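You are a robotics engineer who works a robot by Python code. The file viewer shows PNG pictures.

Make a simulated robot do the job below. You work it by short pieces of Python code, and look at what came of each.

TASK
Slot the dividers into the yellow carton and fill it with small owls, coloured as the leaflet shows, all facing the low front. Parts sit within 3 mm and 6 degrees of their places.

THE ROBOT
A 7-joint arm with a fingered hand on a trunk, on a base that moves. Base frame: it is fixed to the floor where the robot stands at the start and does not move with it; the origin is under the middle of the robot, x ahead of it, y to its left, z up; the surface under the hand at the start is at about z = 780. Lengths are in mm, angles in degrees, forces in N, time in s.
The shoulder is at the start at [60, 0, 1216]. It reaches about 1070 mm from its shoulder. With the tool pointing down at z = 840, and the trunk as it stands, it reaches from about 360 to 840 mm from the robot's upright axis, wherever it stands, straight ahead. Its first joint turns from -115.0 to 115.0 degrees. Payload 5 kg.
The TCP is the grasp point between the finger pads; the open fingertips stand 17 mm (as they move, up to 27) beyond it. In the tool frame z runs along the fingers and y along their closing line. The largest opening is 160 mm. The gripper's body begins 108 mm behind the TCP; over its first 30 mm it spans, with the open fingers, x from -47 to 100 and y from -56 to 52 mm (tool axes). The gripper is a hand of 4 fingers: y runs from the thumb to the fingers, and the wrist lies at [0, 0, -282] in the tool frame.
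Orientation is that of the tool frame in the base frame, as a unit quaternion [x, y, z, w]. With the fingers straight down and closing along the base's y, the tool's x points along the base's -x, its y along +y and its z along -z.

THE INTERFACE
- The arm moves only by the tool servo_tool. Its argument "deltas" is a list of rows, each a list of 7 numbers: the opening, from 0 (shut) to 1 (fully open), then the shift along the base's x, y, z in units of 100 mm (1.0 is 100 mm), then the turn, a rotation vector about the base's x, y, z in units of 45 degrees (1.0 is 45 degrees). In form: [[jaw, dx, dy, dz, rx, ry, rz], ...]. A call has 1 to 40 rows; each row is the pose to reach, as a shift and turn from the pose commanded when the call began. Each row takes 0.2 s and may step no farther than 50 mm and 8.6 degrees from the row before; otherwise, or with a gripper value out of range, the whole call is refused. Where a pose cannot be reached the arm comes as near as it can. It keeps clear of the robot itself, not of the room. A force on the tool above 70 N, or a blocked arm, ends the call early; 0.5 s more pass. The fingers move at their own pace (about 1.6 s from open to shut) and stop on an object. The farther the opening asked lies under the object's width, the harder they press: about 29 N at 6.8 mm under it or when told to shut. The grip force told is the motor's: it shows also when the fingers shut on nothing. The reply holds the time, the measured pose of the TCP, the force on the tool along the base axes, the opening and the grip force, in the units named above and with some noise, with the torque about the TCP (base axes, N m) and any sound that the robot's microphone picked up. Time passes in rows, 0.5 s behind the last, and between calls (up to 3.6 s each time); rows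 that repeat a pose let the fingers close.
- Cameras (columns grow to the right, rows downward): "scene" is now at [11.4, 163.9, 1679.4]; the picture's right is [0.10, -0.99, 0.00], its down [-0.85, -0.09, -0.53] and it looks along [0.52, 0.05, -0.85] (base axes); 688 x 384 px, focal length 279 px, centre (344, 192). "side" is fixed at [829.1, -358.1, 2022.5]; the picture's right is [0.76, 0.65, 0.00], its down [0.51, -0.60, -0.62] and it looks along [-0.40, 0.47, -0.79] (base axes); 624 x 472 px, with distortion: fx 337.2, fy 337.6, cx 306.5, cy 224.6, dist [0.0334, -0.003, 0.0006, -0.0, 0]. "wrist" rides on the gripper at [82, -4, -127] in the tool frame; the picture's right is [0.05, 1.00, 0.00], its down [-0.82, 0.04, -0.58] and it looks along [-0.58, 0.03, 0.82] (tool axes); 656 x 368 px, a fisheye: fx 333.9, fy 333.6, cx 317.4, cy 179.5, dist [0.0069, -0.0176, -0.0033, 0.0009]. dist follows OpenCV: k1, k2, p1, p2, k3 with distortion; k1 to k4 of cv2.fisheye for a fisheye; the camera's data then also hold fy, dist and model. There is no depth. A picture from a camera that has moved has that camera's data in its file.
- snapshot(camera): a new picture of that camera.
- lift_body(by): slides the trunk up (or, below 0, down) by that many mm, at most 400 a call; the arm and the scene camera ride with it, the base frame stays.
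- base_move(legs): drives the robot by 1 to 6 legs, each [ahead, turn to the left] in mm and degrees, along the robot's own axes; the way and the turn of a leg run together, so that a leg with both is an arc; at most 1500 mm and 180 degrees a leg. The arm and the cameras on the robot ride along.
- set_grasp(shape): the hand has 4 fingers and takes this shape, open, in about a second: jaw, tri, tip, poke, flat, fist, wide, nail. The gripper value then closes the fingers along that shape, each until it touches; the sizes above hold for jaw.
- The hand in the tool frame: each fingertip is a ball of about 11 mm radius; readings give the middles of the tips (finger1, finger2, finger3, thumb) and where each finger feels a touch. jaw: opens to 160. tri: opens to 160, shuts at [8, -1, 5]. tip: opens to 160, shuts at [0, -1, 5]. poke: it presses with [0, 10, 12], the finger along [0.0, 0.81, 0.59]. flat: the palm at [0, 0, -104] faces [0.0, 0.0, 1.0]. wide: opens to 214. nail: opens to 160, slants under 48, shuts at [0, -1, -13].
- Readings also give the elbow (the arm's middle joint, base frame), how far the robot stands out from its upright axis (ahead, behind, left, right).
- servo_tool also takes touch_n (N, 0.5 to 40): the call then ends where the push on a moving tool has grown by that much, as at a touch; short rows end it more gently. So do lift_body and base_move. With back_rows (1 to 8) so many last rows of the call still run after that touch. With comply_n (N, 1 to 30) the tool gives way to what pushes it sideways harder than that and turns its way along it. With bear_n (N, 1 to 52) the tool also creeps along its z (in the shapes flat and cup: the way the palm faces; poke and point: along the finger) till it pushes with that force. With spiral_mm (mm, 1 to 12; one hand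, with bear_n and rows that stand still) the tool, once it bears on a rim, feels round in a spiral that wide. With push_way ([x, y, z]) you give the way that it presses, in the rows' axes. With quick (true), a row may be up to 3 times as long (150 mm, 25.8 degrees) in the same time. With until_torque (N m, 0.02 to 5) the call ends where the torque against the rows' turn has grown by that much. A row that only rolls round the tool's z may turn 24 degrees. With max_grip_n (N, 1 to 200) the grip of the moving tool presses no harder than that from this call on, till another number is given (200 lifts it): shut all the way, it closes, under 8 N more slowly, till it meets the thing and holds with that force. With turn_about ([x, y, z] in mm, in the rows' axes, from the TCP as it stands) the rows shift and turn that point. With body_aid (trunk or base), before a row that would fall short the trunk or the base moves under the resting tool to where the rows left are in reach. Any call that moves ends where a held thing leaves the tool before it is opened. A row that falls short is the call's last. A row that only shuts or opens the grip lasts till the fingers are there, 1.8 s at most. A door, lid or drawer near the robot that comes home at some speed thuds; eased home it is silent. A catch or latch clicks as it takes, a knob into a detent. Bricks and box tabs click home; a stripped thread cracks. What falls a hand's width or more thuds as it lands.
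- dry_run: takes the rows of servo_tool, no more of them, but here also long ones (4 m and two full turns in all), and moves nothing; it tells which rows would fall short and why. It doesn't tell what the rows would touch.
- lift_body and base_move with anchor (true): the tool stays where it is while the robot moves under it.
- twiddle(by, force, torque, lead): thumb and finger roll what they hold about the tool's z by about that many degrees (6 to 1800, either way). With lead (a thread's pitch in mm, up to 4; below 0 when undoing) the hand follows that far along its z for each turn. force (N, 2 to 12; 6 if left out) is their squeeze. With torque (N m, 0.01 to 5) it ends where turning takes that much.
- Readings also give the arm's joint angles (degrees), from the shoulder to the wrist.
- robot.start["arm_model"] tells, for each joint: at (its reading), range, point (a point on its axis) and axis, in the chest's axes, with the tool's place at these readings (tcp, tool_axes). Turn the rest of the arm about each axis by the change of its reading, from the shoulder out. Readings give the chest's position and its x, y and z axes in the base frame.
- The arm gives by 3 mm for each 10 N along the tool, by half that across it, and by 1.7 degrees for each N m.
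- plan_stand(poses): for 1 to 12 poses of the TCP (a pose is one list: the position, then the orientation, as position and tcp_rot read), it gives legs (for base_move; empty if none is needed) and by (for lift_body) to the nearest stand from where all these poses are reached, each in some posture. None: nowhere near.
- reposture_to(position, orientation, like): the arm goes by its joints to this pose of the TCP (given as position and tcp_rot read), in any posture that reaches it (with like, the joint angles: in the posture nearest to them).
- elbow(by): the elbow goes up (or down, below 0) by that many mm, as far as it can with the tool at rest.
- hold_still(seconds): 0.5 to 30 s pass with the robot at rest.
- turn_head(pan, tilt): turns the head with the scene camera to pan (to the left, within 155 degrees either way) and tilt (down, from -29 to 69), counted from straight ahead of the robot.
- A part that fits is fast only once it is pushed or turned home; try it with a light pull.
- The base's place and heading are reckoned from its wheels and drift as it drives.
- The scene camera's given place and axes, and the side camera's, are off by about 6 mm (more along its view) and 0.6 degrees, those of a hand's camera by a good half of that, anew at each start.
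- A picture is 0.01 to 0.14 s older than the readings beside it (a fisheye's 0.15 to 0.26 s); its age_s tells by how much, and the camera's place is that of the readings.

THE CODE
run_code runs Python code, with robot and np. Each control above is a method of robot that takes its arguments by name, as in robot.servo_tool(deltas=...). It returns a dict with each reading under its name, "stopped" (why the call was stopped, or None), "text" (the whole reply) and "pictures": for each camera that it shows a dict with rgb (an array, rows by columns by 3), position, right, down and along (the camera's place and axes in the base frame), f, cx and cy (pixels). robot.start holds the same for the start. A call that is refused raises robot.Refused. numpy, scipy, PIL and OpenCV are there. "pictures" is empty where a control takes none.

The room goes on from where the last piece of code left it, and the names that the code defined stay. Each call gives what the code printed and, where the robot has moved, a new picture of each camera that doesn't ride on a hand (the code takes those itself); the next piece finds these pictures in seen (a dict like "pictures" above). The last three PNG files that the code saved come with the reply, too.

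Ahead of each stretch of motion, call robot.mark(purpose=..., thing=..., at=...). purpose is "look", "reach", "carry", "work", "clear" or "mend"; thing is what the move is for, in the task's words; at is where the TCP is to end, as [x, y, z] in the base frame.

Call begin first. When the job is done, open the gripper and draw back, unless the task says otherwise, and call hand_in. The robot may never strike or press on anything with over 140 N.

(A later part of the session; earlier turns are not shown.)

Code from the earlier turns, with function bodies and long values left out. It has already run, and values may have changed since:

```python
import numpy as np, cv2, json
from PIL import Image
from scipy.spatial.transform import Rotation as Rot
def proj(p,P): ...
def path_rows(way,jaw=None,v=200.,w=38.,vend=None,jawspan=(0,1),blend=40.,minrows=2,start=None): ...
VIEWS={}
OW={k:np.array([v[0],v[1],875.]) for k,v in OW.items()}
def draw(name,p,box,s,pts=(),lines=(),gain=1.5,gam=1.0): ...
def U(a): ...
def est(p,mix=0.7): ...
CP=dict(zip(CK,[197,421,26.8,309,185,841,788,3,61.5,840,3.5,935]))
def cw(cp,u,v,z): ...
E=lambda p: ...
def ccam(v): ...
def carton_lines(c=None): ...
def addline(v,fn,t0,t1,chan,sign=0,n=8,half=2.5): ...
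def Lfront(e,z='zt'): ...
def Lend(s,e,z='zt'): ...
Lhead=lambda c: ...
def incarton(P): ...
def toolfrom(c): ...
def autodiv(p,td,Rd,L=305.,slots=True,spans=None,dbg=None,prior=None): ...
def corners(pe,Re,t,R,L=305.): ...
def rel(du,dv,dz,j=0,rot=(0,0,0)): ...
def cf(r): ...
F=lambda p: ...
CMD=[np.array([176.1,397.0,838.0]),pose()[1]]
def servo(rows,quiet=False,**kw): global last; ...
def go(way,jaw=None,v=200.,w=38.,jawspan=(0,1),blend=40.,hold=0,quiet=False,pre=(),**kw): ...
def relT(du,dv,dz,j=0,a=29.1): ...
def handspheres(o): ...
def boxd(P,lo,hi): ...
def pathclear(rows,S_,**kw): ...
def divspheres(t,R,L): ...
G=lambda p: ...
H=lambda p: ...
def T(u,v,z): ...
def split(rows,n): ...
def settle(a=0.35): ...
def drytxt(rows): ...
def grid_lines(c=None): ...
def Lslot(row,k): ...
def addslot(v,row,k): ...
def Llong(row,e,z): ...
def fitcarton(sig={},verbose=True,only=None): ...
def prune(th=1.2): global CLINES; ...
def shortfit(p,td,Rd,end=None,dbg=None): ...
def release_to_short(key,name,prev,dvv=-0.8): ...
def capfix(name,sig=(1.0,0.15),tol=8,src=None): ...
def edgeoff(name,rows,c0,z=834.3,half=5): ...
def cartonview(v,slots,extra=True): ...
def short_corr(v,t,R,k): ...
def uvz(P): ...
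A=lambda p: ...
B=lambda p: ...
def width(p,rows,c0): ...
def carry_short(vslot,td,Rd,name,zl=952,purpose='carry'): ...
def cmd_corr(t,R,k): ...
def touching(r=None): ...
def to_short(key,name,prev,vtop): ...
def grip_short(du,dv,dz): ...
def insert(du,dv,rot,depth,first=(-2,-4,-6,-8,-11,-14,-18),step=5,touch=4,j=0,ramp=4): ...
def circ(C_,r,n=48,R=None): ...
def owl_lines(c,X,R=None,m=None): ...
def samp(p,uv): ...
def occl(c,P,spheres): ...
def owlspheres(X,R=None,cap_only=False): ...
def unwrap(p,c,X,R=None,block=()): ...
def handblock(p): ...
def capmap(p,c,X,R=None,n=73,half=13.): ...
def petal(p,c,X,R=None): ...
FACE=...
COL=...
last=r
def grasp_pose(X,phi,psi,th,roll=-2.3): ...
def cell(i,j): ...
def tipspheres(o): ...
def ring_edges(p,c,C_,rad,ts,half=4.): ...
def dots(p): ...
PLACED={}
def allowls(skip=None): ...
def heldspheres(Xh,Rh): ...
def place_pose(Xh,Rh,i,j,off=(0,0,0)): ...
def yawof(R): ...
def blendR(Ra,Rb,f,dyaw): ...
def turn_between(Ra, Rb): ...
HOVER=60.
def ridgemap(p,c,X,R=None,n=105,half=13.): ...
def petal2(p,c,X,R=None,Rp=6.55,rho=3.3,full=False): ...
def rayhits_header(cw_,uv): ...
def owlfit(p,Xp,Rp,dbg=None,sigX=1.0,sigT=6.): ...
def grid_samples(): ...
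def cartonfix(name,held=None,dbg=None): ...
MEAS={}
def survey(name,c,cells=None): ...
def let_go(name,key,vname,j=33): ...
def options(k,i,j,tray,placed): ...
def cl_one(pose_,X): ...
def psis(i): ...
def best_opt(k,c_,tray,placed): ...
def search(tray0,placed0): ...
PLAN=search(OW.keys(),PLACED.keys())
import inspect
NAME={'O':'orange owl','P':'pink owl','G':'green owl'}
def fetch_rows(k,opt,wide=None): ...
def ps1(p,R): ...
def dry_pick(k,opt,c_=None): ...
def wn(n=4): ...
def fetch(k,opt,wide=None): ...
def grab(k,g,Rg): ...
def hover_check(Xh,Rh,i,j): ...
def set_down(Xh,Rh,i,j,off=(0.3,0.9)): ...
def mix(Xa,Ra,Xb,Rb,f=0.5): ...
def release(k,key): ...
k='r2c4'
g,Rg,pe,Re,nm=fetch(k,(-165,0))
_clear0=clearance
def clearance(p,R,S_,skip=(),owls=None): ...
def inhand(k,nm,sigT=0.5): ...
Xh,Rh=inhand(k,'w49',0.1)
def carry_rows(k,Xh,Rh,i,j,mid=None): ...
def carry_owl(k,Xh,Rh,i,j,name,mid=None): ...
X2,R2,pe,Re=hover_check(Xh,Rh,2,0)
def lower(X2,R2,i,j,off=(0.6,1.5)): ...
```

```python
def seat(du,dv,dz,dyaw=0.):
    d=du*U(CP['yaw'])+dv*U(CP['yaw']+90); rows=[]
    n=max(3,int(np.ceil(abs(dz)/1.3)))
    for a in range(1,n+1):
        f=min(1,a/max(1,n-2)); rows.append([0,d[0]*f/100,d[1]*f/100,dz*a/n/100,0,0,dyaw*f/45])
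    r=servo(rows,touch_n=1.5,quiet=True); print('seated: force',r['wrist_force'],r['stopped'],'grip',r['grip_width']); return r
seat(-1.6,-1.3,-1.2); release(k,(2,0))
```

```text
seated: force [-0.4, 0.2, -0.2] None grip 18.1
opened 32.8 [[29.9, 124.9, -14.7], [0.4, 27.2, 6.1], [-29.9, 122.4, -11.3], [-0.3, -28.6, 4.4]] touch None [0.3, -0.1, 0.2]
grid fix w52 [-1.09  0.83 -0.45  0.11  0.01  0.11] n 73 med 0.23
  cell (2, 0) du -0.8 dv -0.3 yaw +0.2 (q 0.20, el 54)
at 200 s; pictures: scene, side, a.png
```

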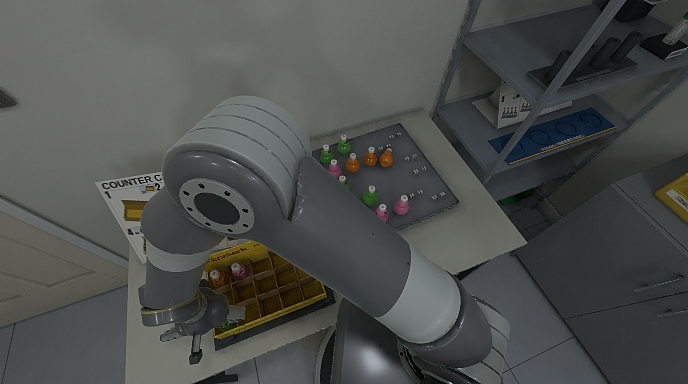

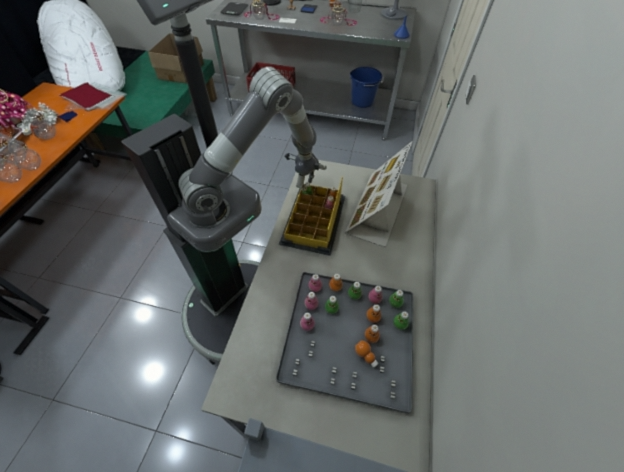

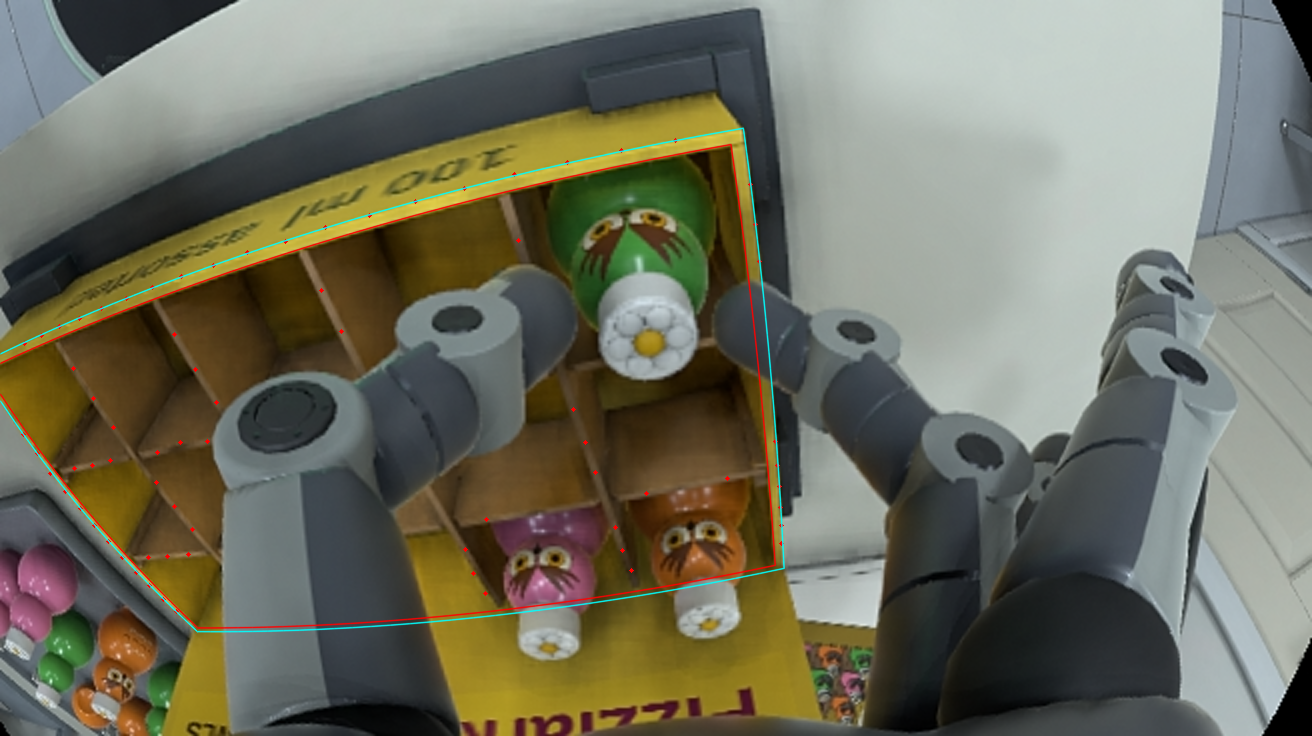

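```python
def fetch(k,opt,wide=None):
    rows,g,Rg,a,b,d=fetch_rows(k,opt,wide)
    assert d.startswith('every') and a['header'][0]>5 and a['owl'][0]>2.5 and a['leaflet'][0]>4 and b['owl'][0]>2 and a['room'][0]>5
    assert not touching()
    robot.mark(purpose='reach',thing=NAME[COL[k]],at=list(g))
    r=servo(rows+[rows[-1]]*2,quiet=True); assert not r['stopped']
    nm=wn(); c,m=capfix(nm); pe,Re=toolfrom(c)
    print(nm,'caps',list(m),'seen-read',pe-r['position'],'read-cmd',r['position']-CMD[0],'grip',r['grip_width'],r['wrist_force'])
    p=VIEWS[nm]; Rk=Rot.from_euler('z',FACE[k],degrees=True); print('petals',petal2(p,c,OW[k],Rk,6.3,3.2))
    draw('a.png',p,(0,0,656,368),2,lines=[proj(c,[X,X+14*U(FACE[n])]) for n,X in OW.items() if (X-c['position'])@c['along']>50],gain=1.4)
    return g,Rg,pe-r['position'],Re,nm
k='r1c4'; g,Rg,dsr,Re,nm=fetch(k,(12,10))
```

```text
25 turn -136 {'header': (17.0, 9.3), 'walls': (21.5, 0.0), 'leaflet': (29.0, 9.3), 'owl': (36.9, 25.0), 'room': (17.4, 24.0)} own (4.2, 0.0) every row is in reach
w53 caps ['r0c1', 'r0c4', 'r1c3', 'r1c4', 'r2c3'] seen-read [-0.09  0.32 -0.76] read-cmd [-2.2   0.81  2.94] grip 32.1 [0.3, 0.0, 0.3]
petals (-1.2069783576105593, 0.09346714829457164)
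at 206 s; pictures: scene, side, a.png
```

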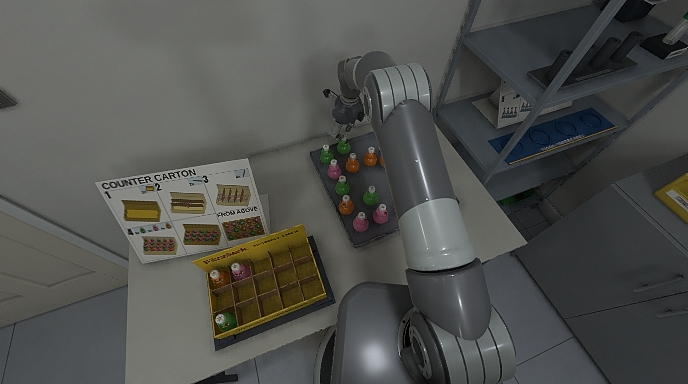

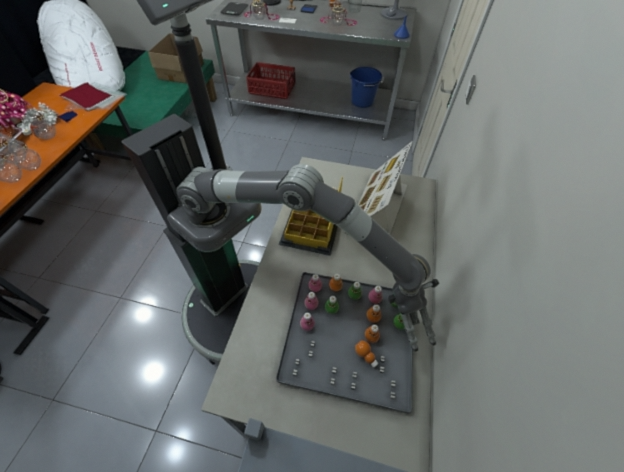

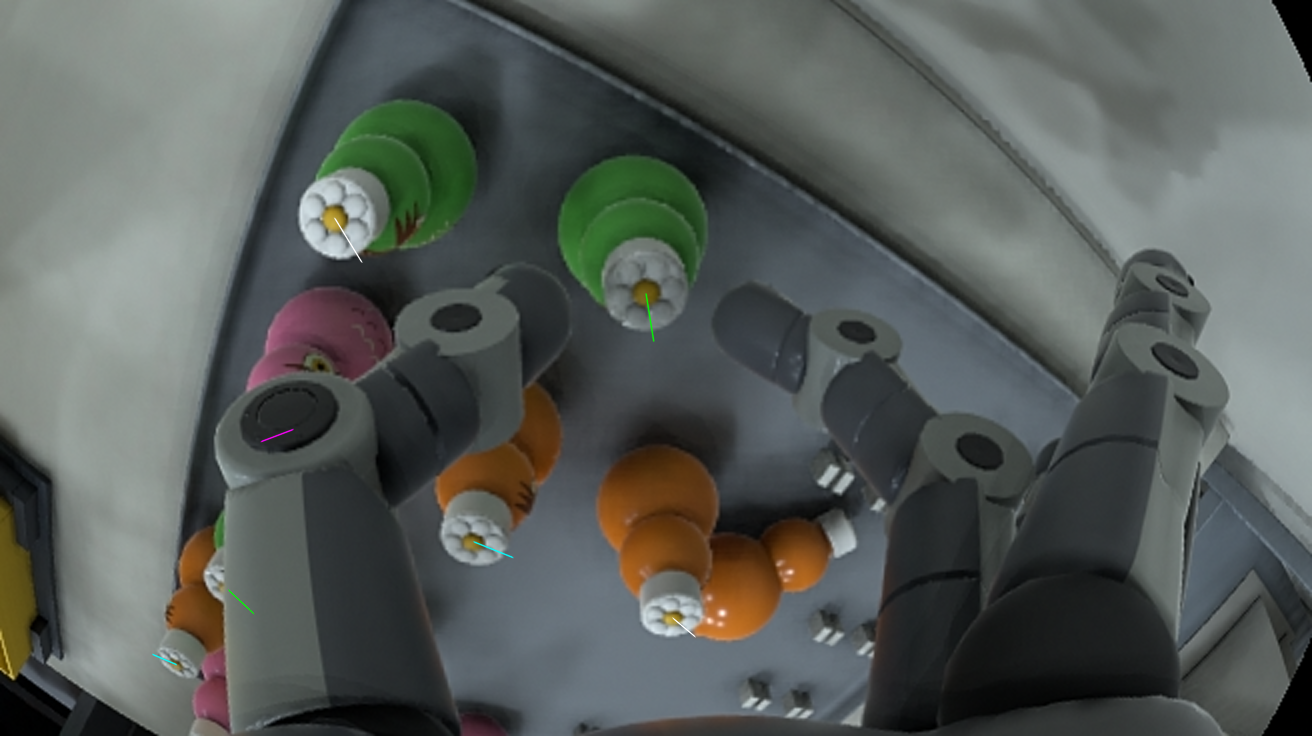

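```python
def grab(k,g,Rg):
    r=go([(g,Rg)],v=50,touch_n=3,quiet=True); assert not r['stopped'] and not touching(r),r['text']
    e=np.array(r['position'])-g; print('down',e,r['wrist_force']); assert np.linalg.norm(e)<2.5
    r=servo([[0]*7]*2,quiet=True); print('grip',r['grip_width'],r['finger_force'],'touch',r.get('touch'),r['wrist_force'])
    assert 15<r['grip_width']<24
    Xh,Rh=inhand(k,wn(6)); grab.im=owlfit.im
    assert abs(owlfit.info['dyaw'])<8 and np.linalg.norm(owlfit.info['moved'])<3
    return Xh,Rh
def hover_check(Xh,Rh,i,j):
    nm=wn(6); X2,R2=owlfit(VIEWS[nm],Xh,Rh,None,sigT=1.0 if i==0 else 3.)
    c,n=cartonfix(nm,held=CMD[0]+CMD[1].apply(X2)); pe,Re=toolfrom(c); pr=np.array(last['position'])
    print(nm,'seen-read (u,v,z)',incarton(pe)[0]-incarton(pr)[0],'read-cmd',incarton(pr)[0]-incarton(CMD[0])[0]); survey(nm,c)
    big=draw(None,VIEWS[nm],(0,0,656,368),2,lines=[proj(c,l) for l in carton_lines()[:2]],gain=1.4)
    W_=np.zeros((1040,1312+480,3),np.uint8); W_[:736,:1312]=big; W_[:520,1312:]=owlfit.im; W_[520:,1312:]=grab.im; Image.fromarray(W_).save('a.png')
    return X2,R2,incarton(pe)[0]-incarton(pr)[0]
Xh,Rh=grab(k,g,Rg); r=carry_owl(k,Xh,Rh,0,2,'green owl'); X2,R2,bias=hover_check(Xh,Rh,0,2)
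```

```text
down [-0.6  -1.19  1.44] [-0.8, 0.7, 0.5]
grip 19.8 15.0 touch [None, [-0.4, 12.0, 4.8], None, [0.7, -10.3, 4.2]] [0.1, -0.4, -0.4]
w54 caps ['r0c1', 'r0c2', 'r0c3', 'r0c4', 'r1c3', 'r2c3'] seen-cmd [-0.63 -0.3   0.66] [-0.11  0.08  0.29]
owl in hand: dot [ 1.4   1.15 -1.77] moved [-0.35  1.33 -0.15] tilt [-0.77  0.75] yaw -0.9 (q 0.15) edges 33 med 0.36
21 turn -40 {'header': (15.5, 21.0), 'walls': (104.0, 20.0), 'leaflet': (29.6, 21.0), 'owl': (32.1, 0.0), 'room': (17.4, 0.0)} {'header': (5.9, 21.0), 'walls': (41.8, 16.0), 'leaflet': (64.3, 21.0), 'owl': (17.2, 8.7), 'room': (80.0, 0.0)} every row is in reach
stopped: None | ypr [-164.06, 9.31, 3.05] | {'clock': 214.1, 'position': [250.1, 448.7, 942.1], 'wrist_force': [-0.4, -0.7, -0.4], 'torque': [0.01, -0.02, 0.0], 'grip_width': 19.8, 'finger_force': 14.9, 'fingertips': [[30.0, 94.9, 3.2], [0.0, 19.2, 5.4], [-29.1, 98.9, 2.5], [0.8, -19.7, 2.9]]}
    ['touch: [-, [0.5, 11.9, 4.8], -, [-0.3, -9.7, 4.0]]']
   read-cmd [0.72 0.07 0.36] [0.16 0.02 0.03]
owl in hand: dot [ 1.62  1.3  -1.7 ] moved [0.22 0.15 0.06] tilt [0.01 0.08] yaw +0.4 (q 0.15) edges 10 med 0.38
grid fix w55 [ 0.03  2.8   1.29  0.15 -0.    0.28] n 51 med 0.22
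w55 seen-read (u,v,z) [-2.17 -0.13 -0.69] read-cmd [ 0.67 -0.26  0.36]
  cell (0, 0) du -0.4 dv -1.1 yaw +0.8 (q 0.15, el 56)
  cell (0, 1) du -1.1 dv +1.3 yaw -1.3 (q 0.16, el 67)
at 214 s; pictures: scene, side, a.png
```

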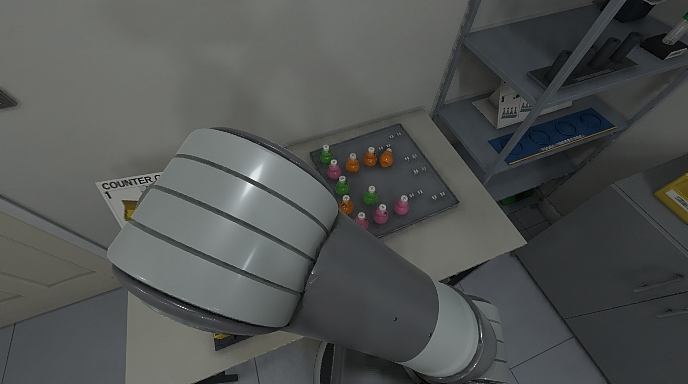

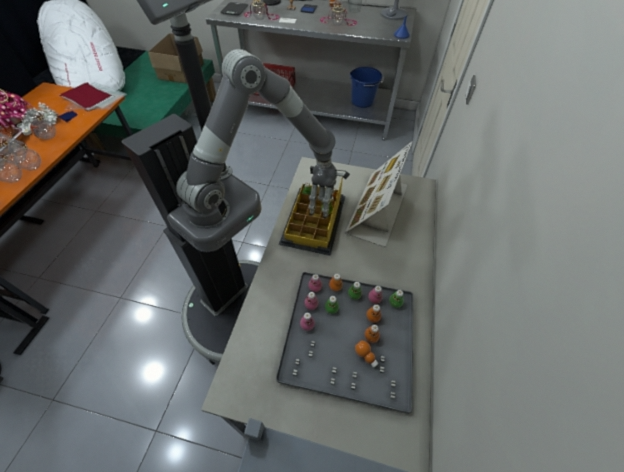

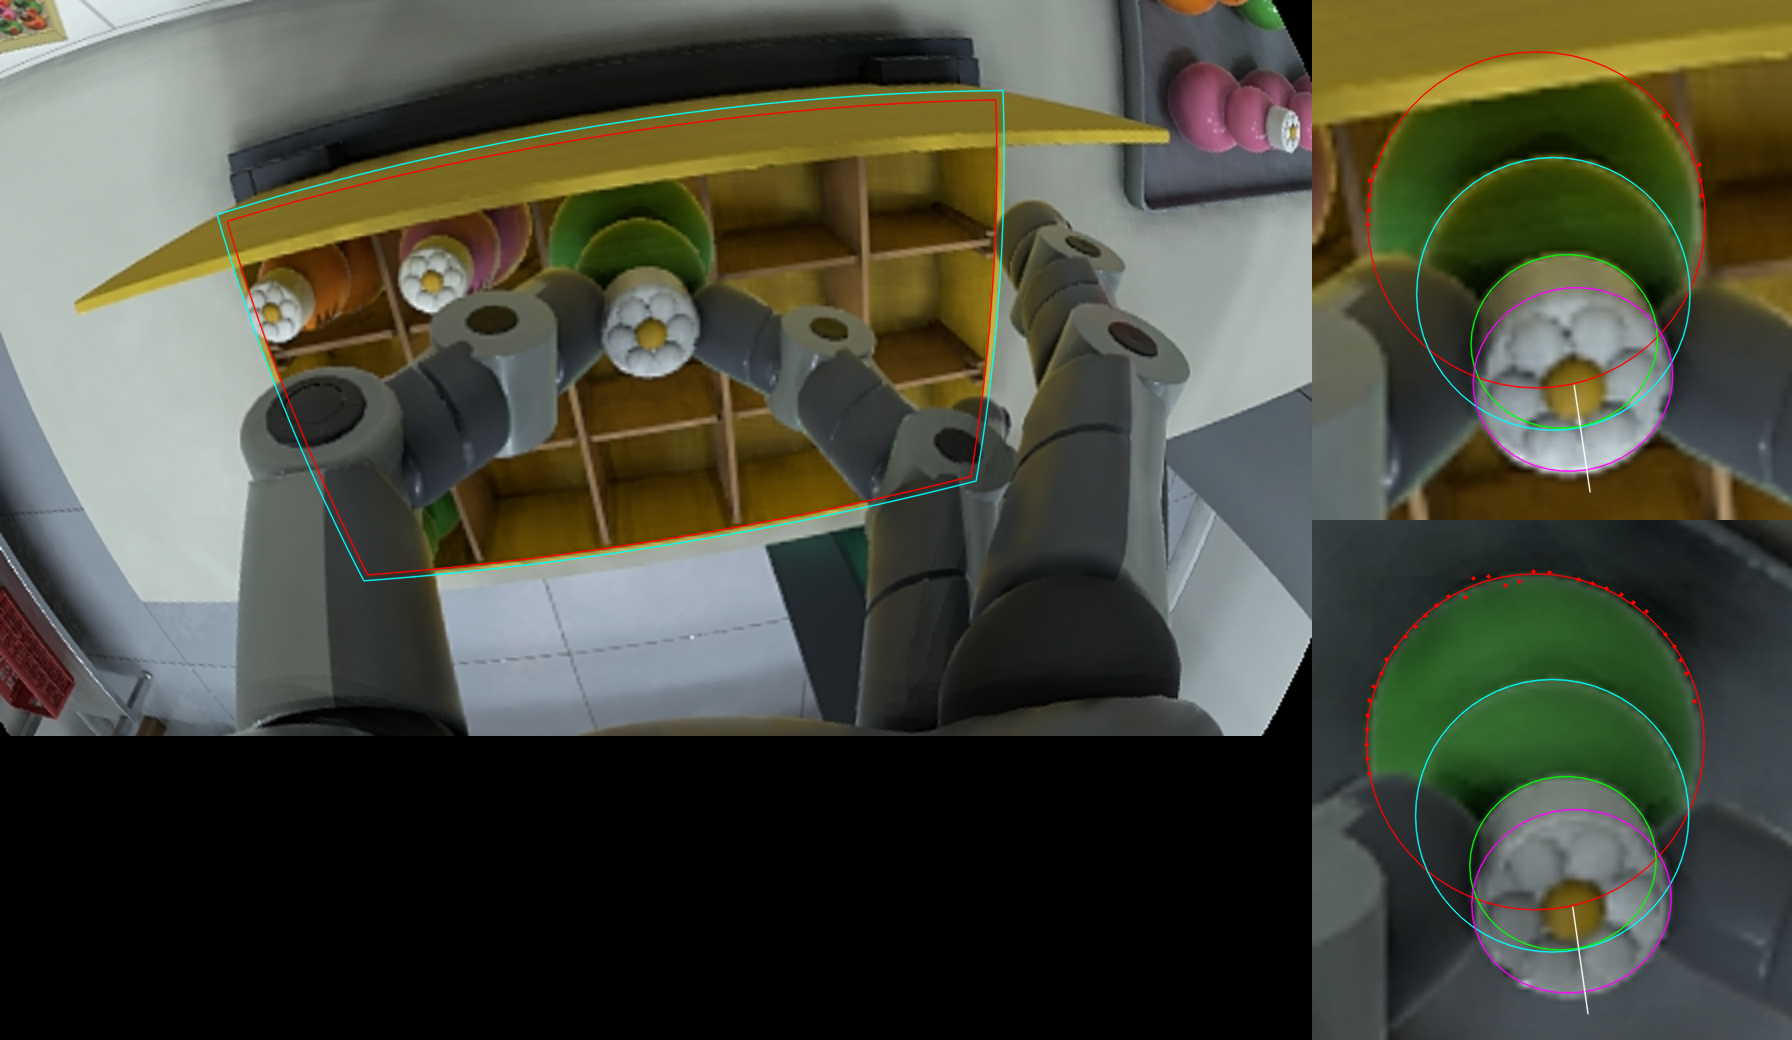

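```python
def lower_release(k,X2,R2,i,j,off):
    r,pf=lower(X2,R2,i,j,off); m=MEAS.get((i,j),[None])[-1]
    if m is None or np.hypot(m[1],m[2])>1.9 or abs(m[3])>3.5: print('NOT released'); return pf
    release(k,(i,j)); return pf
pf=lower_release(k,X2,R2,0,2,(1.1,0.5))
```

```text
correction [  3.92   0.7  -59.98] [-0.02  0.07 -0.37]
{'header': (10.3, 6.3), 'walls': (55.2, 16.0), 'leaflet': (5.1, 16.0), 'owl': (6.9, 16.0), 'room': (377.2, 16.0)}
force [0.9, 0.0, -0.7] height over the floor by command -1.8, by reading -2.8
grid fix w56 [ 0.31  2.58 -0.14  0.11 -0.04  0.27] n 38 med 0.21
seen-cmd (u,v,z) [-1.05 -1.12 -0.06] read-cmd [ 0.24 -0.92 -0.96] grip 19.8 None
  cell (0, 2) du +0.5 dv -0.6 yaw +0.5 (q 0.12, el 65)
opened 33.8 [[30.0, 124.5, -13.9], [0.3, 25.8, 6.4], [-30.2, 124.1, -14.4], [-0.1, -29.2, 3.7]] touch None [0.4, 0.6, -0.1]
grid fix w57 [-0.06  2.06  0.29  0.14 -0.13  0.23] n 40 med 0.20
  cell (0, 0) du -0.7 dv -1.0 yaw +0.3 (q 0.13, el 45)
  cell (0, 2) du +0.5 dv +0.8 yaw -0.2 (q 0.10, el 65)
at 219 s; pictures: scene, side, a.png
```

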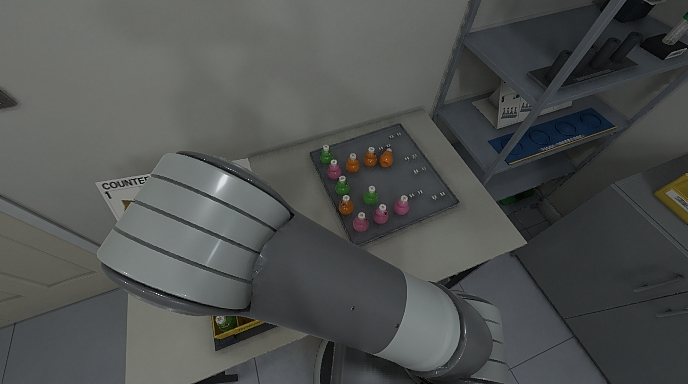

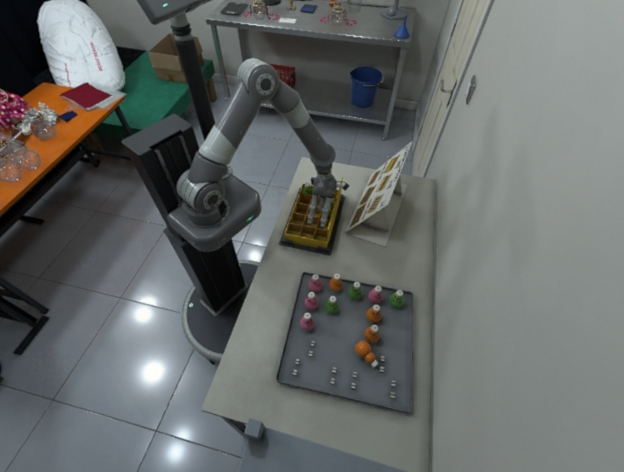

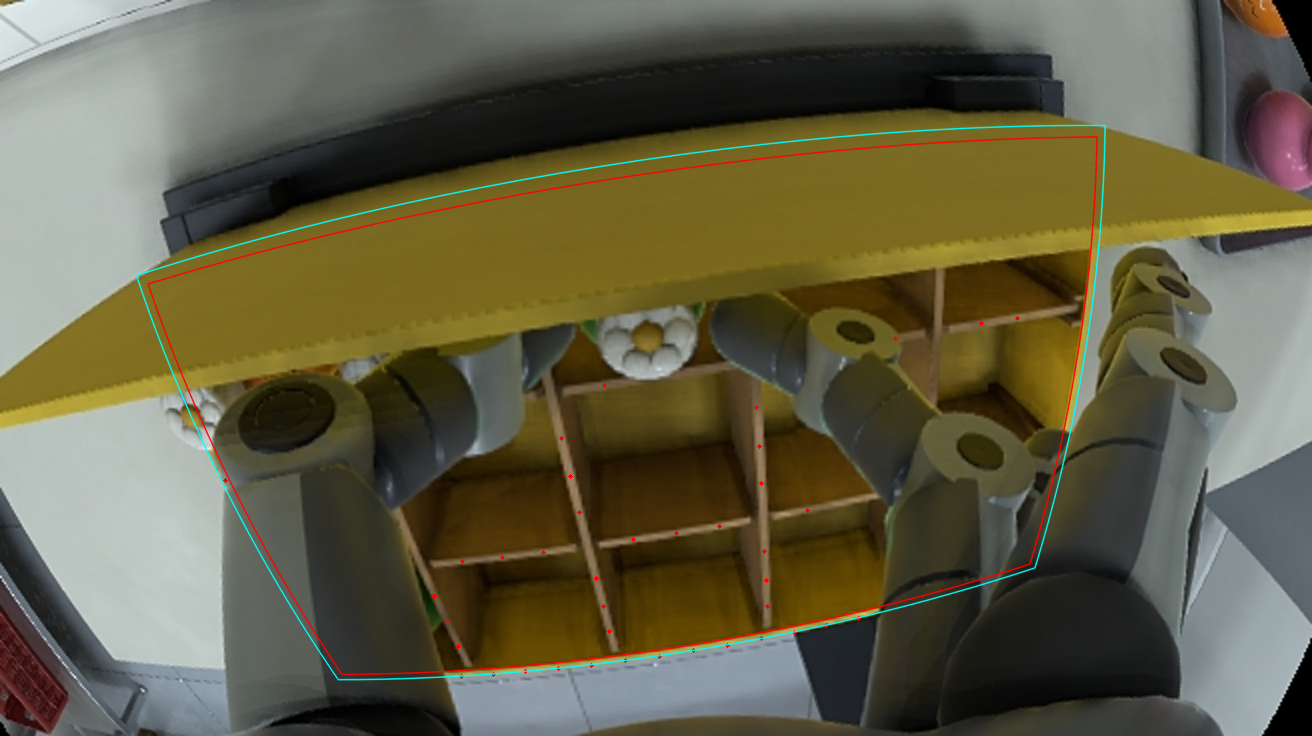

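```python
k='r2c3'; g,Rg,dsr,Re,nm=fetch(k,(12,10))
```

```text
20 turn 70 {'header': (10.0, 0.0), 'walls': (55.2, 0.0), 'leaflet': (5.1, 0.0), 'owl': (1.7, 0.0), 'room': (79.6, 19.0)} own (2.4, 0.3) every row is in reach
Traceback (most recent call last):
  File "code107", line 1, in <module>
    k='r2c3'; g,Rg,dsr,Re,nm=fetch(k,(12,10))
                             ~~~~~^^^^^^^^^^^
  File "code104", line 3, in fetch
    assert d.startswith('every') and a['header'][0]>5 and a['owl'][0]>2.5 and a['leaflet'][0]>4 and b['owl'][0]>2 and a['room'][0]>5
           ^^^^^^^^^^^^^^^^^^^^^^^^^^^^^^^^^^^^^^^^^^^^^^^^^^^^^^^^^^^^^^^^^^^^^^^^^^^^^^^^^^^^^^^^^^^^^^^^^^^^^^^^^^^^^^^^^^^^^^^^^
AssertionError
at 219 s; pictures: scene, side
```

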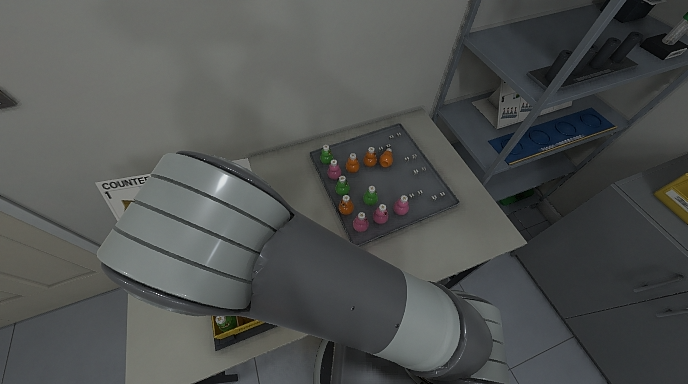

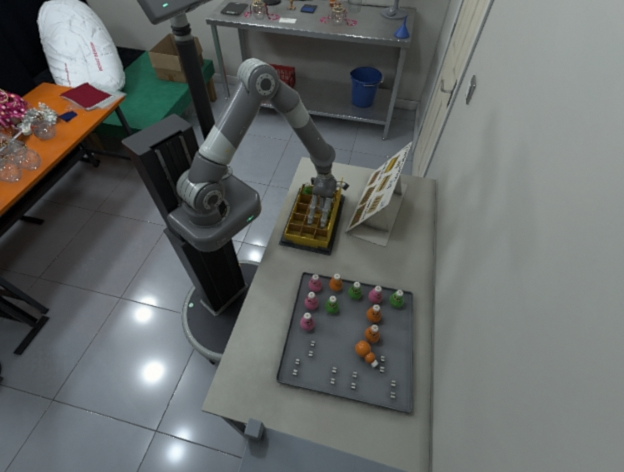

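```python
def update_placed():
    for key in PLACED:
        ms=[m for m in MEAS.get(key,[])]
        if ms: m=ms[-1]; PLACED[key]=cell(*key)+m[1]*U(CP['yaw'])+m[2]*U(CP['yaw']+90)
update_placed()
src_=inspect.getsource(fetch_rows).replace('path_rows(way,34/160','path_rows(way,None').replace('tipspheres(34)','tipspheres(33)'); exec(src_)
def fetch(k,opt,wide=None):
    update_placed(); rows,g,Rg,a,b,d=fetch_rows(k,opt,wide)
    assert d.startswith('every') and a['header'][0]>5 and (a['owl'][0]>2.5 or (a['owl'][1]==0 and a['owl'][0]>0.5)) and a['leaflet'][0]>3 and b['owl'][0]>1.5 and a['room'][0]>5
    assert not touching()
    robot.mark(purpose='reach',thing=NAME[COL[k]],at=list(g))
    r=servo(rows+[rows[-1]]*2,quiet=True); assert not r['stopped']
    nm=wn(); c,m=capfix(nm); pe,Re=toolfrom(c)
    print(nm,'caps',list(m),'seen-read',pe-r['position'],'read-cmd',r['position']-CMD[0],'grip',r['grip_width'],r['wrist_force'])
    p=VIEWS[nm]; Rk=Rot.from_euler('z',FACE[k],degrees=True); print('petals',petal2(p,c,OW[k],Rk,6.3,3.2))
    draw('a.png',p,(0,0,656,368),2,lines=[proj(c,[X,X+14*U(FACE[n])]) for n,X in OW.items() if (X-c['position'])@c['along']>50],gain=1.4)
    assert k in m and np.linalg.norm(pe-r['position'])<2.5
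    return g,Rg,pe-r['position'],Re,nm
k='r2c3'; g,Rg,dsr,Re,nm=fetch(k,(12,10))
```

```text
20 turn 70 {'header': (10.1, 0.0), 'walls': (55.2, 0.0), 'leaflet': (5.1, 0.0), 'owl': (3.5, 0.0), 'room': (79.6, 19.0)} own (3.2, 0.0) every row is in reach
w58 caps ['r0c2', 'r1c0', 'r1c1', 'r1c3', 'r2c0', 'r2c3'] seen-read [-0.41  0.5  -0.58] read-cmd [ 0.59 -0.82  0.43] grip 34.1 [-0.2, -0.5, 0.0]
petals (-0.09346897562852874, 0.1522826307599357)
at 224 s; pictures: scene, side, a.png
```

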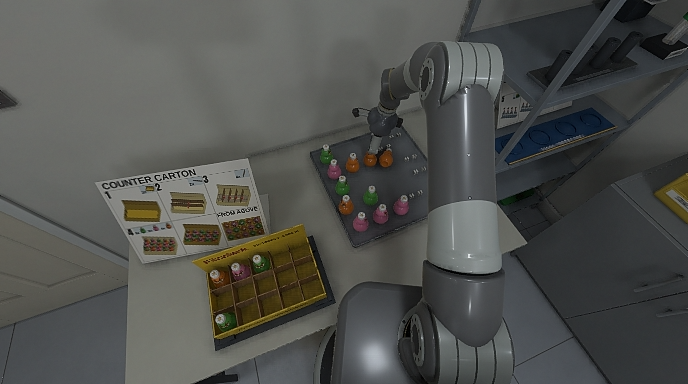

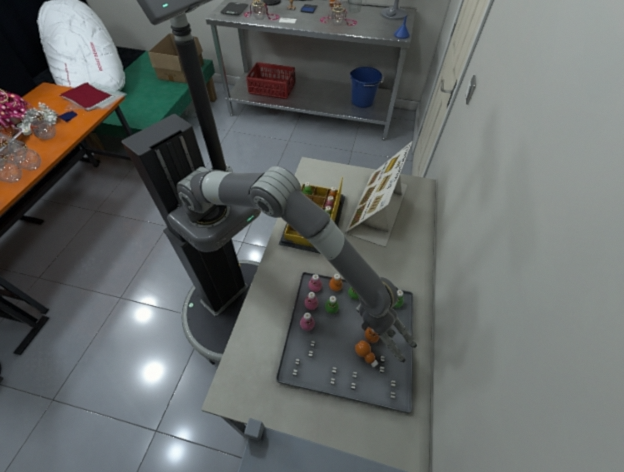

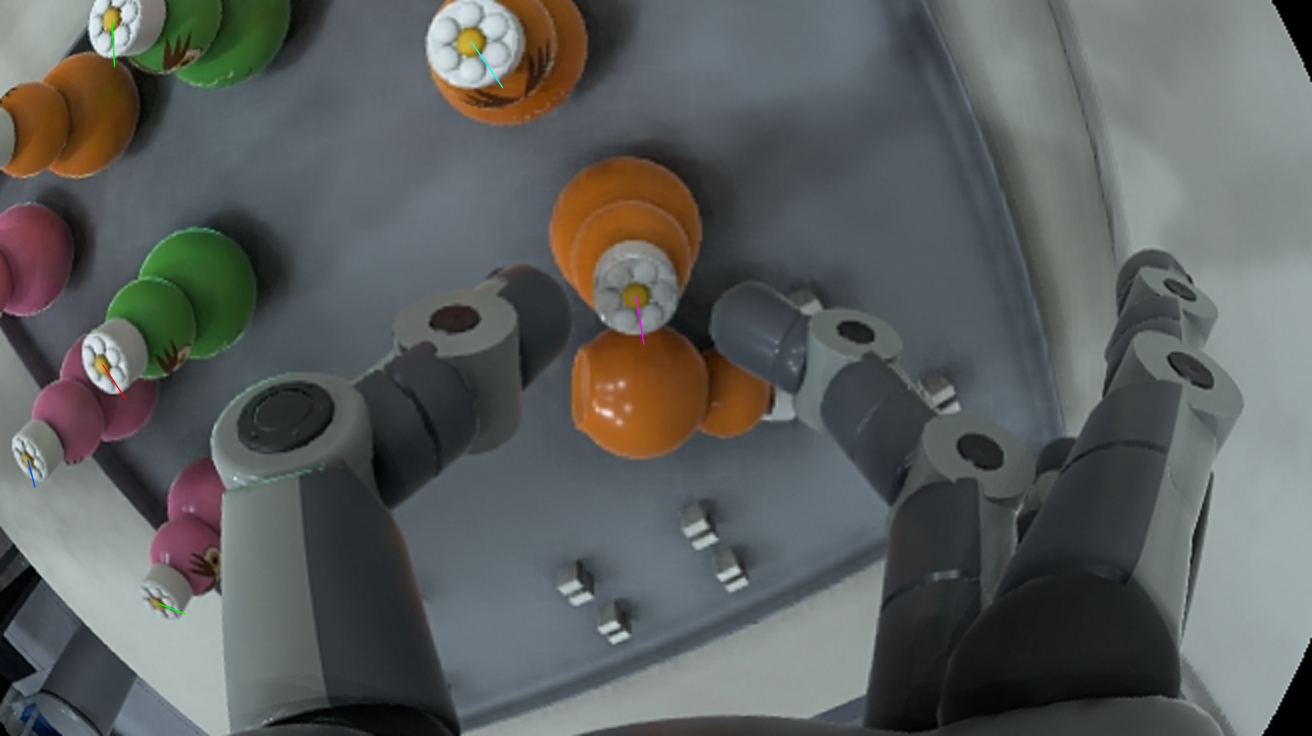

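```python
Xh,Rh=grab(k,g,Rg); r=carry_owl(k,Xh,Rh,0,3,'orange owl'); X2,R2,bias=hover_check(Xh,Rh,0,3)
```

```text
down [ 0.59  0.08 -0.97] [0.4, 0.2, 1.0]
grip 18.6 14.7 touch [None, [0.0, 10.0, 4.6], None, [1.0, -12.2, 3.9]] [0.7, 0.0, 0.5]
w59 caps ['r0c2', 'r1c1', 'r1c3', 'r2c0'] seen-cmd [ 0.35  0.6  -0.77] [-0.19 -0.06  0.33]
owl in hand: dot [ 0.7  -0.11 -3.07] moved [-0.08  0.65  0.2 ] tilt [-0.71  0.03] yaw -0.3 (q 0.12) edges 35 med 0.42
19 turn -70 {'header': (14.6, 19.0), 'walls': (86.5, 19.0), 'leaflet': (29.9, 19.0), 'owl': (39.6, 0.0), 'room': (79.6, 0.0)} {'header': (5.9, 19.0), 'walls': (36.9, 15.3), 'leaflet': (64.3, 19.0), 'owl': (18.7, 9.3), 'room': (182.5, 3.0)} every row is in reach
stopped: None | ypr [-164.5, 9.89, 3.09] | {'clock': 231.8, 'position': [280.3, 390.2, 939.6], 'wrist_force': [0.4, 0.0, 0.2], 'torque': [0.0, 0.03, 0.01], 'grip_width': 18.3, 'finger_force': 15.1, 'fingertips': [[30.4, 99.7, 3.0], [-0.4, 17.6, 6.3], [-30.0, 93.7, 5.4], [-0.5, -21.9, 3.1]]}
    ['touch: [-, [0.5, 10.4, 5.7], -, [-0.1, -11.9, 3.1]]']
   read-cmd [ 1.87 -2.   -1.04] [-0.01  0.04  0.05]
owl in hand: dot [ 0.97  0.05 -2.95] moved [0.28 0.17 0.11] tilt [-0.97 -1.14] yaw +0.3 (q 0.15) edges 16 med 0.62
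grid fix w60 [-0.11  1.43  1.08  0.14 -0.03  0.09] n 49 med 0.24
w60 seen-read (u,v,z) [-1.08  0.17 -0.87] read-cmd [ 0.77 -2.62 -1.04]
  cell (0, 0) du -0.5 dv -0.8 yaw +0.4 (q 0.14, el 45)
  cell (0, 1) du -1.0 dv +1.6 yaw -1.7 (q 0.14, el 55)
  cell (0, 2) du +0.9 dv +1.0 yaw -0.8 (q 0.17, el 66)
at 232 s; pictures: scene, side, a.png
```

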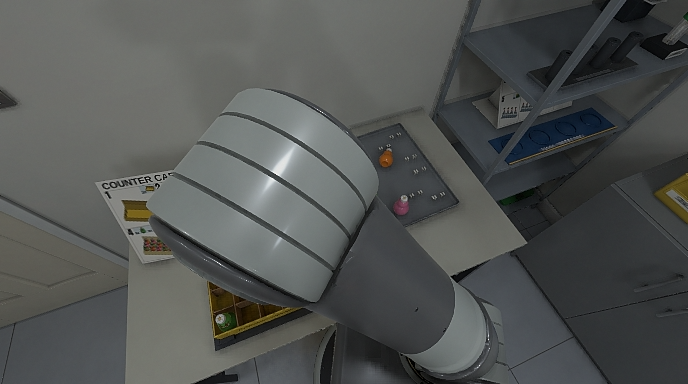

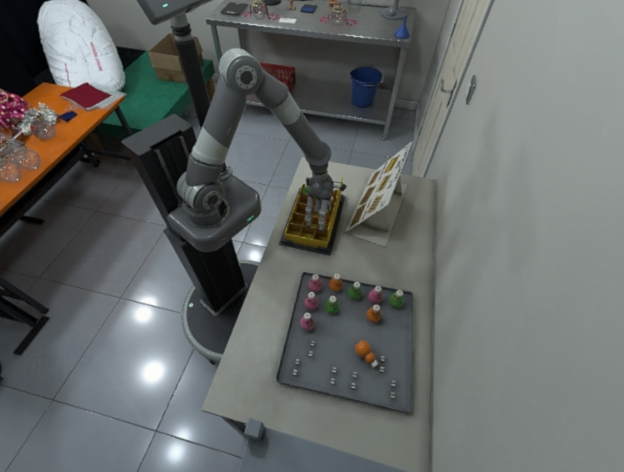

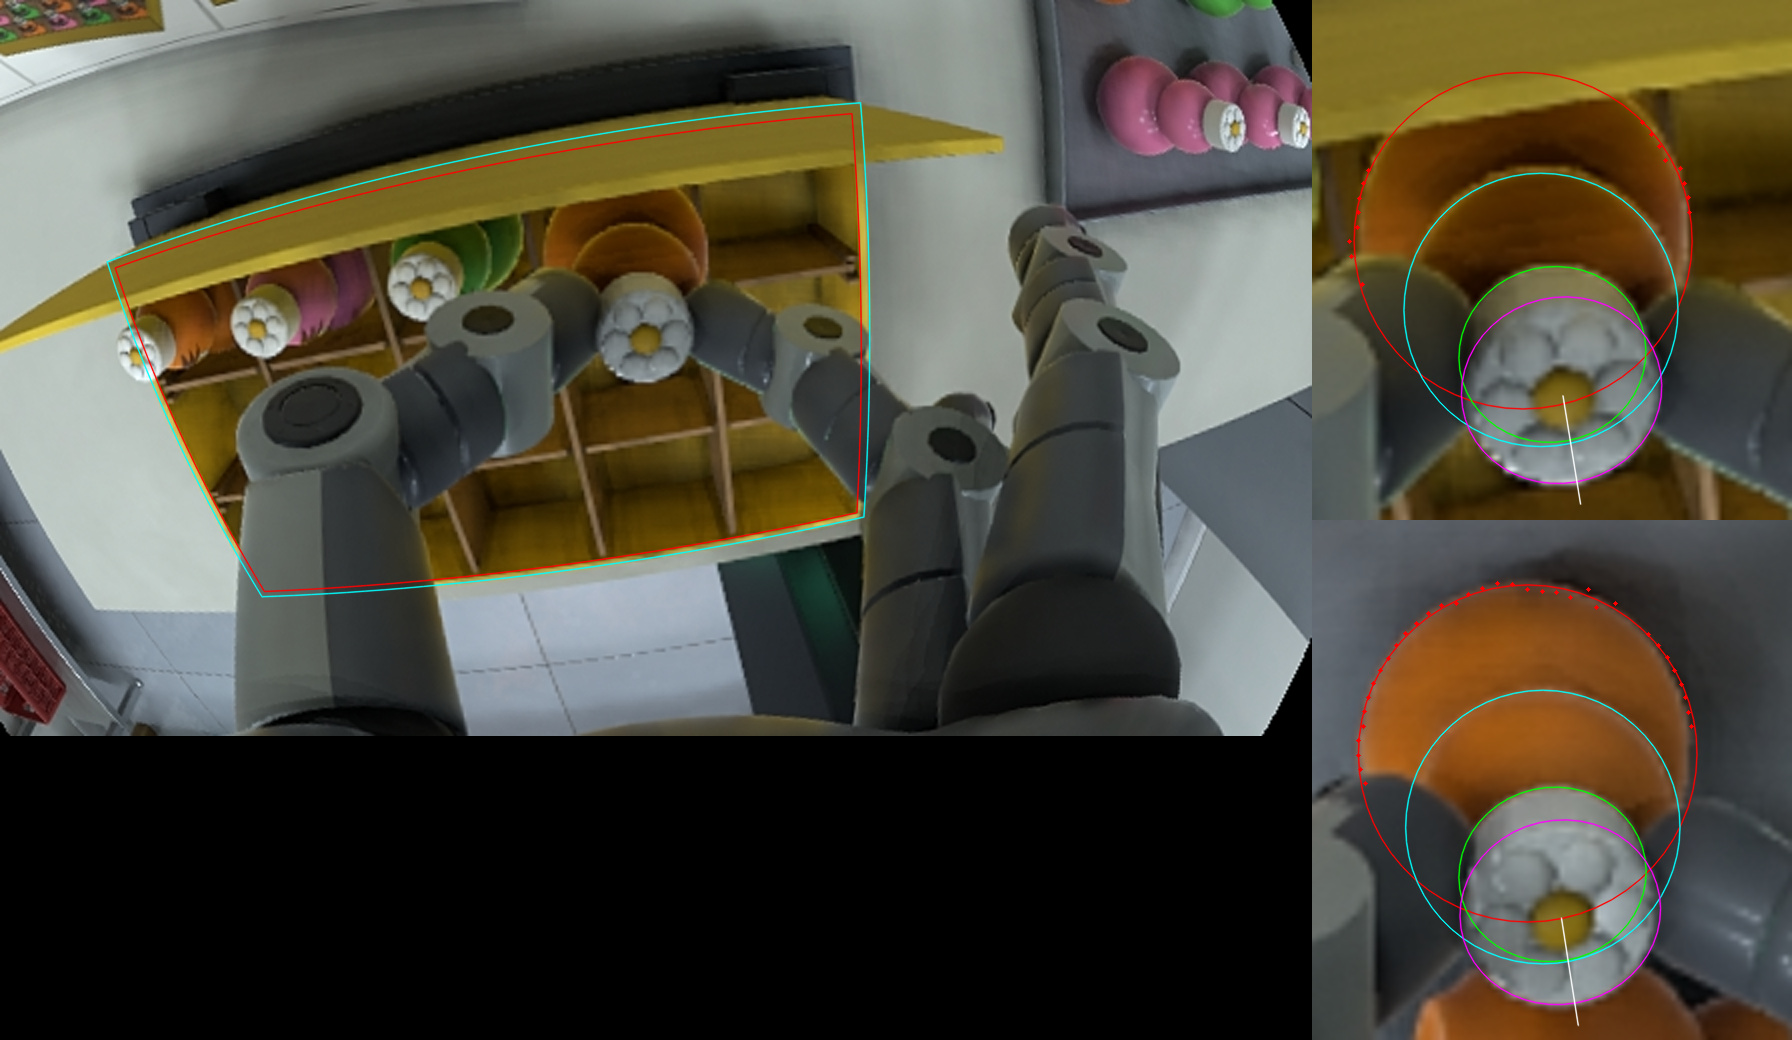

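```python
Xm,Rm=mix(Xh,Rh,X2,R2,0.2); pf=lower_release(k,X2,Rm,0,3,(0.6,0.6))
```

```text
correction [  3.36   0.82 -59.95] [-0.07 -0.29 -0.06]
{'header': (11.0, 16.0), 'walls': (24.8, 16.0), 'leaflet': (7.4, 16.0), 'owl': (8.1, 16.0), 'room': (382.2, 16.0)}
stopped: stopped in row 16: the force on the tool changed by as much as was asked; the commanded pose now lies on the row's line, as far along as the tool got | ypr [-164.49, 10.0, 3.11] | {'clock': 235.8, 'position': [280.8, 396.3, 878.8], 'wrist_force': [0.5, -0.2, 1.6], 'torque': [0.01, -0.05, -0.01], 'grip_width': 18.4, 'finger_force': 14.5, 'fingertips': [[30.4, 99.7, 3.0], [-0.4, 17.6, 6.3], [-30.0, 93.7, 5.4], [-0.5, -21.9, 3.1]]}
    ['touch: [-, [0.2, 10.2, 4.8], -, [-0.1, -11.1, 4.7]]']
   read-cmd [-0.27  1.86 -0.09] [0.08 0.22 0.11]
force [0.5, -0.2, 1.6] height over the floor by command -1.8, by reading -1.9
grid fix w61 [ 0.25  2.02  0.42  0.17 -0.02  0.06] n 50 med 0.22
seen-cmd (u,v,z) [-0.98  0.88  0.34] read-cmd [ 0.59  1.79 -0.09] grip 18.4 stopped in row 16: the force on the tool changed by as much as was asked; the commanded pose now lies on the row's line, as far along as the tool got
  cell (0, 3) du -0.1 dv +1.5 yaw +0.2 (q 0.15, el 66)
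opened 33.9 [[30.1, 124.7, -14.0], [-0.2, 27.9, 5.6], [-30.5, 125.1, -14.9], [-0.2, -29.2, 4.2]] touch None [-1.0, 0.2, -0.3]
grid fix w62 [ 0.02  2.36  0.17  0.15 -0.05  0.03] n 49 med 0.23
  cell (0, 1) du -1.4 dv +1.8 yaw -0.9 (q 0.13, el 45)
  cell (0, 3) du -0.3 dv +1.1 yaw +0.7 (q 0.14, el 66)
at 237 s; pictures: scene, side, a.png
```

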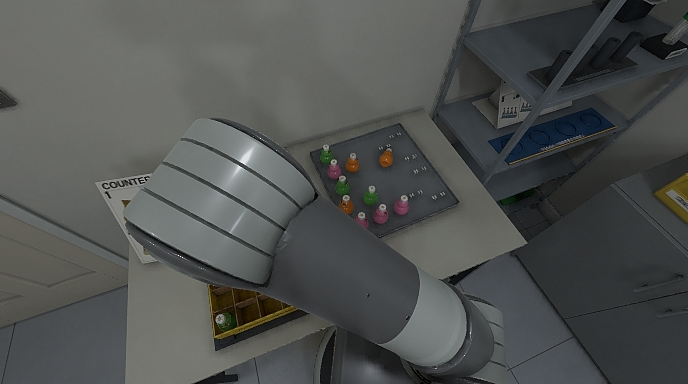

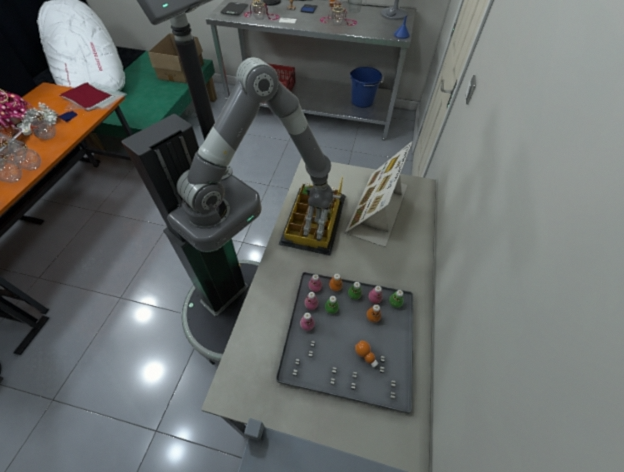

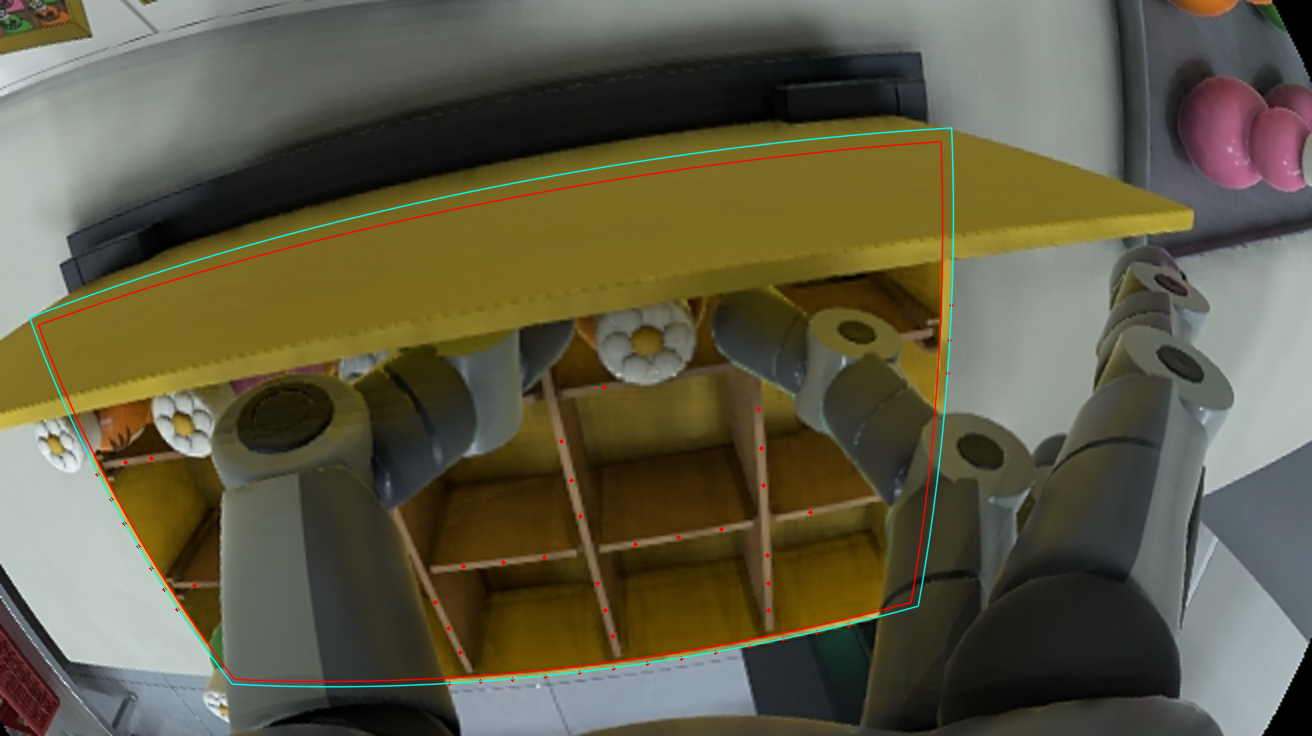

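```python
k='r0c3'; g,Rg,dsr,Re,nm=fetch(k,(15,0))
```

```text
24 turn 138 {'header': (9.8, 0.0), 'walls': (24.8, 0.0), 'leaflet': (7.4, 0.0), 'owl': (3.5, 0.0), 'room': (77.2, 24.0)} own (4.0, 0.0) every row is in reach
w63 caps ['r0c2', 'r0c3', 'r1c1', 'r1c3'] seen-read [ 0.39  1.06 -0.59] read-cmd [ 0.93 -0.23 -1.13] grip 34.3 [-0.7, 0.8, 0.3]
petals (-0.4383898069466028, 0.14635612473076598)
at 243 s; pictures: scene, side, a.png
```

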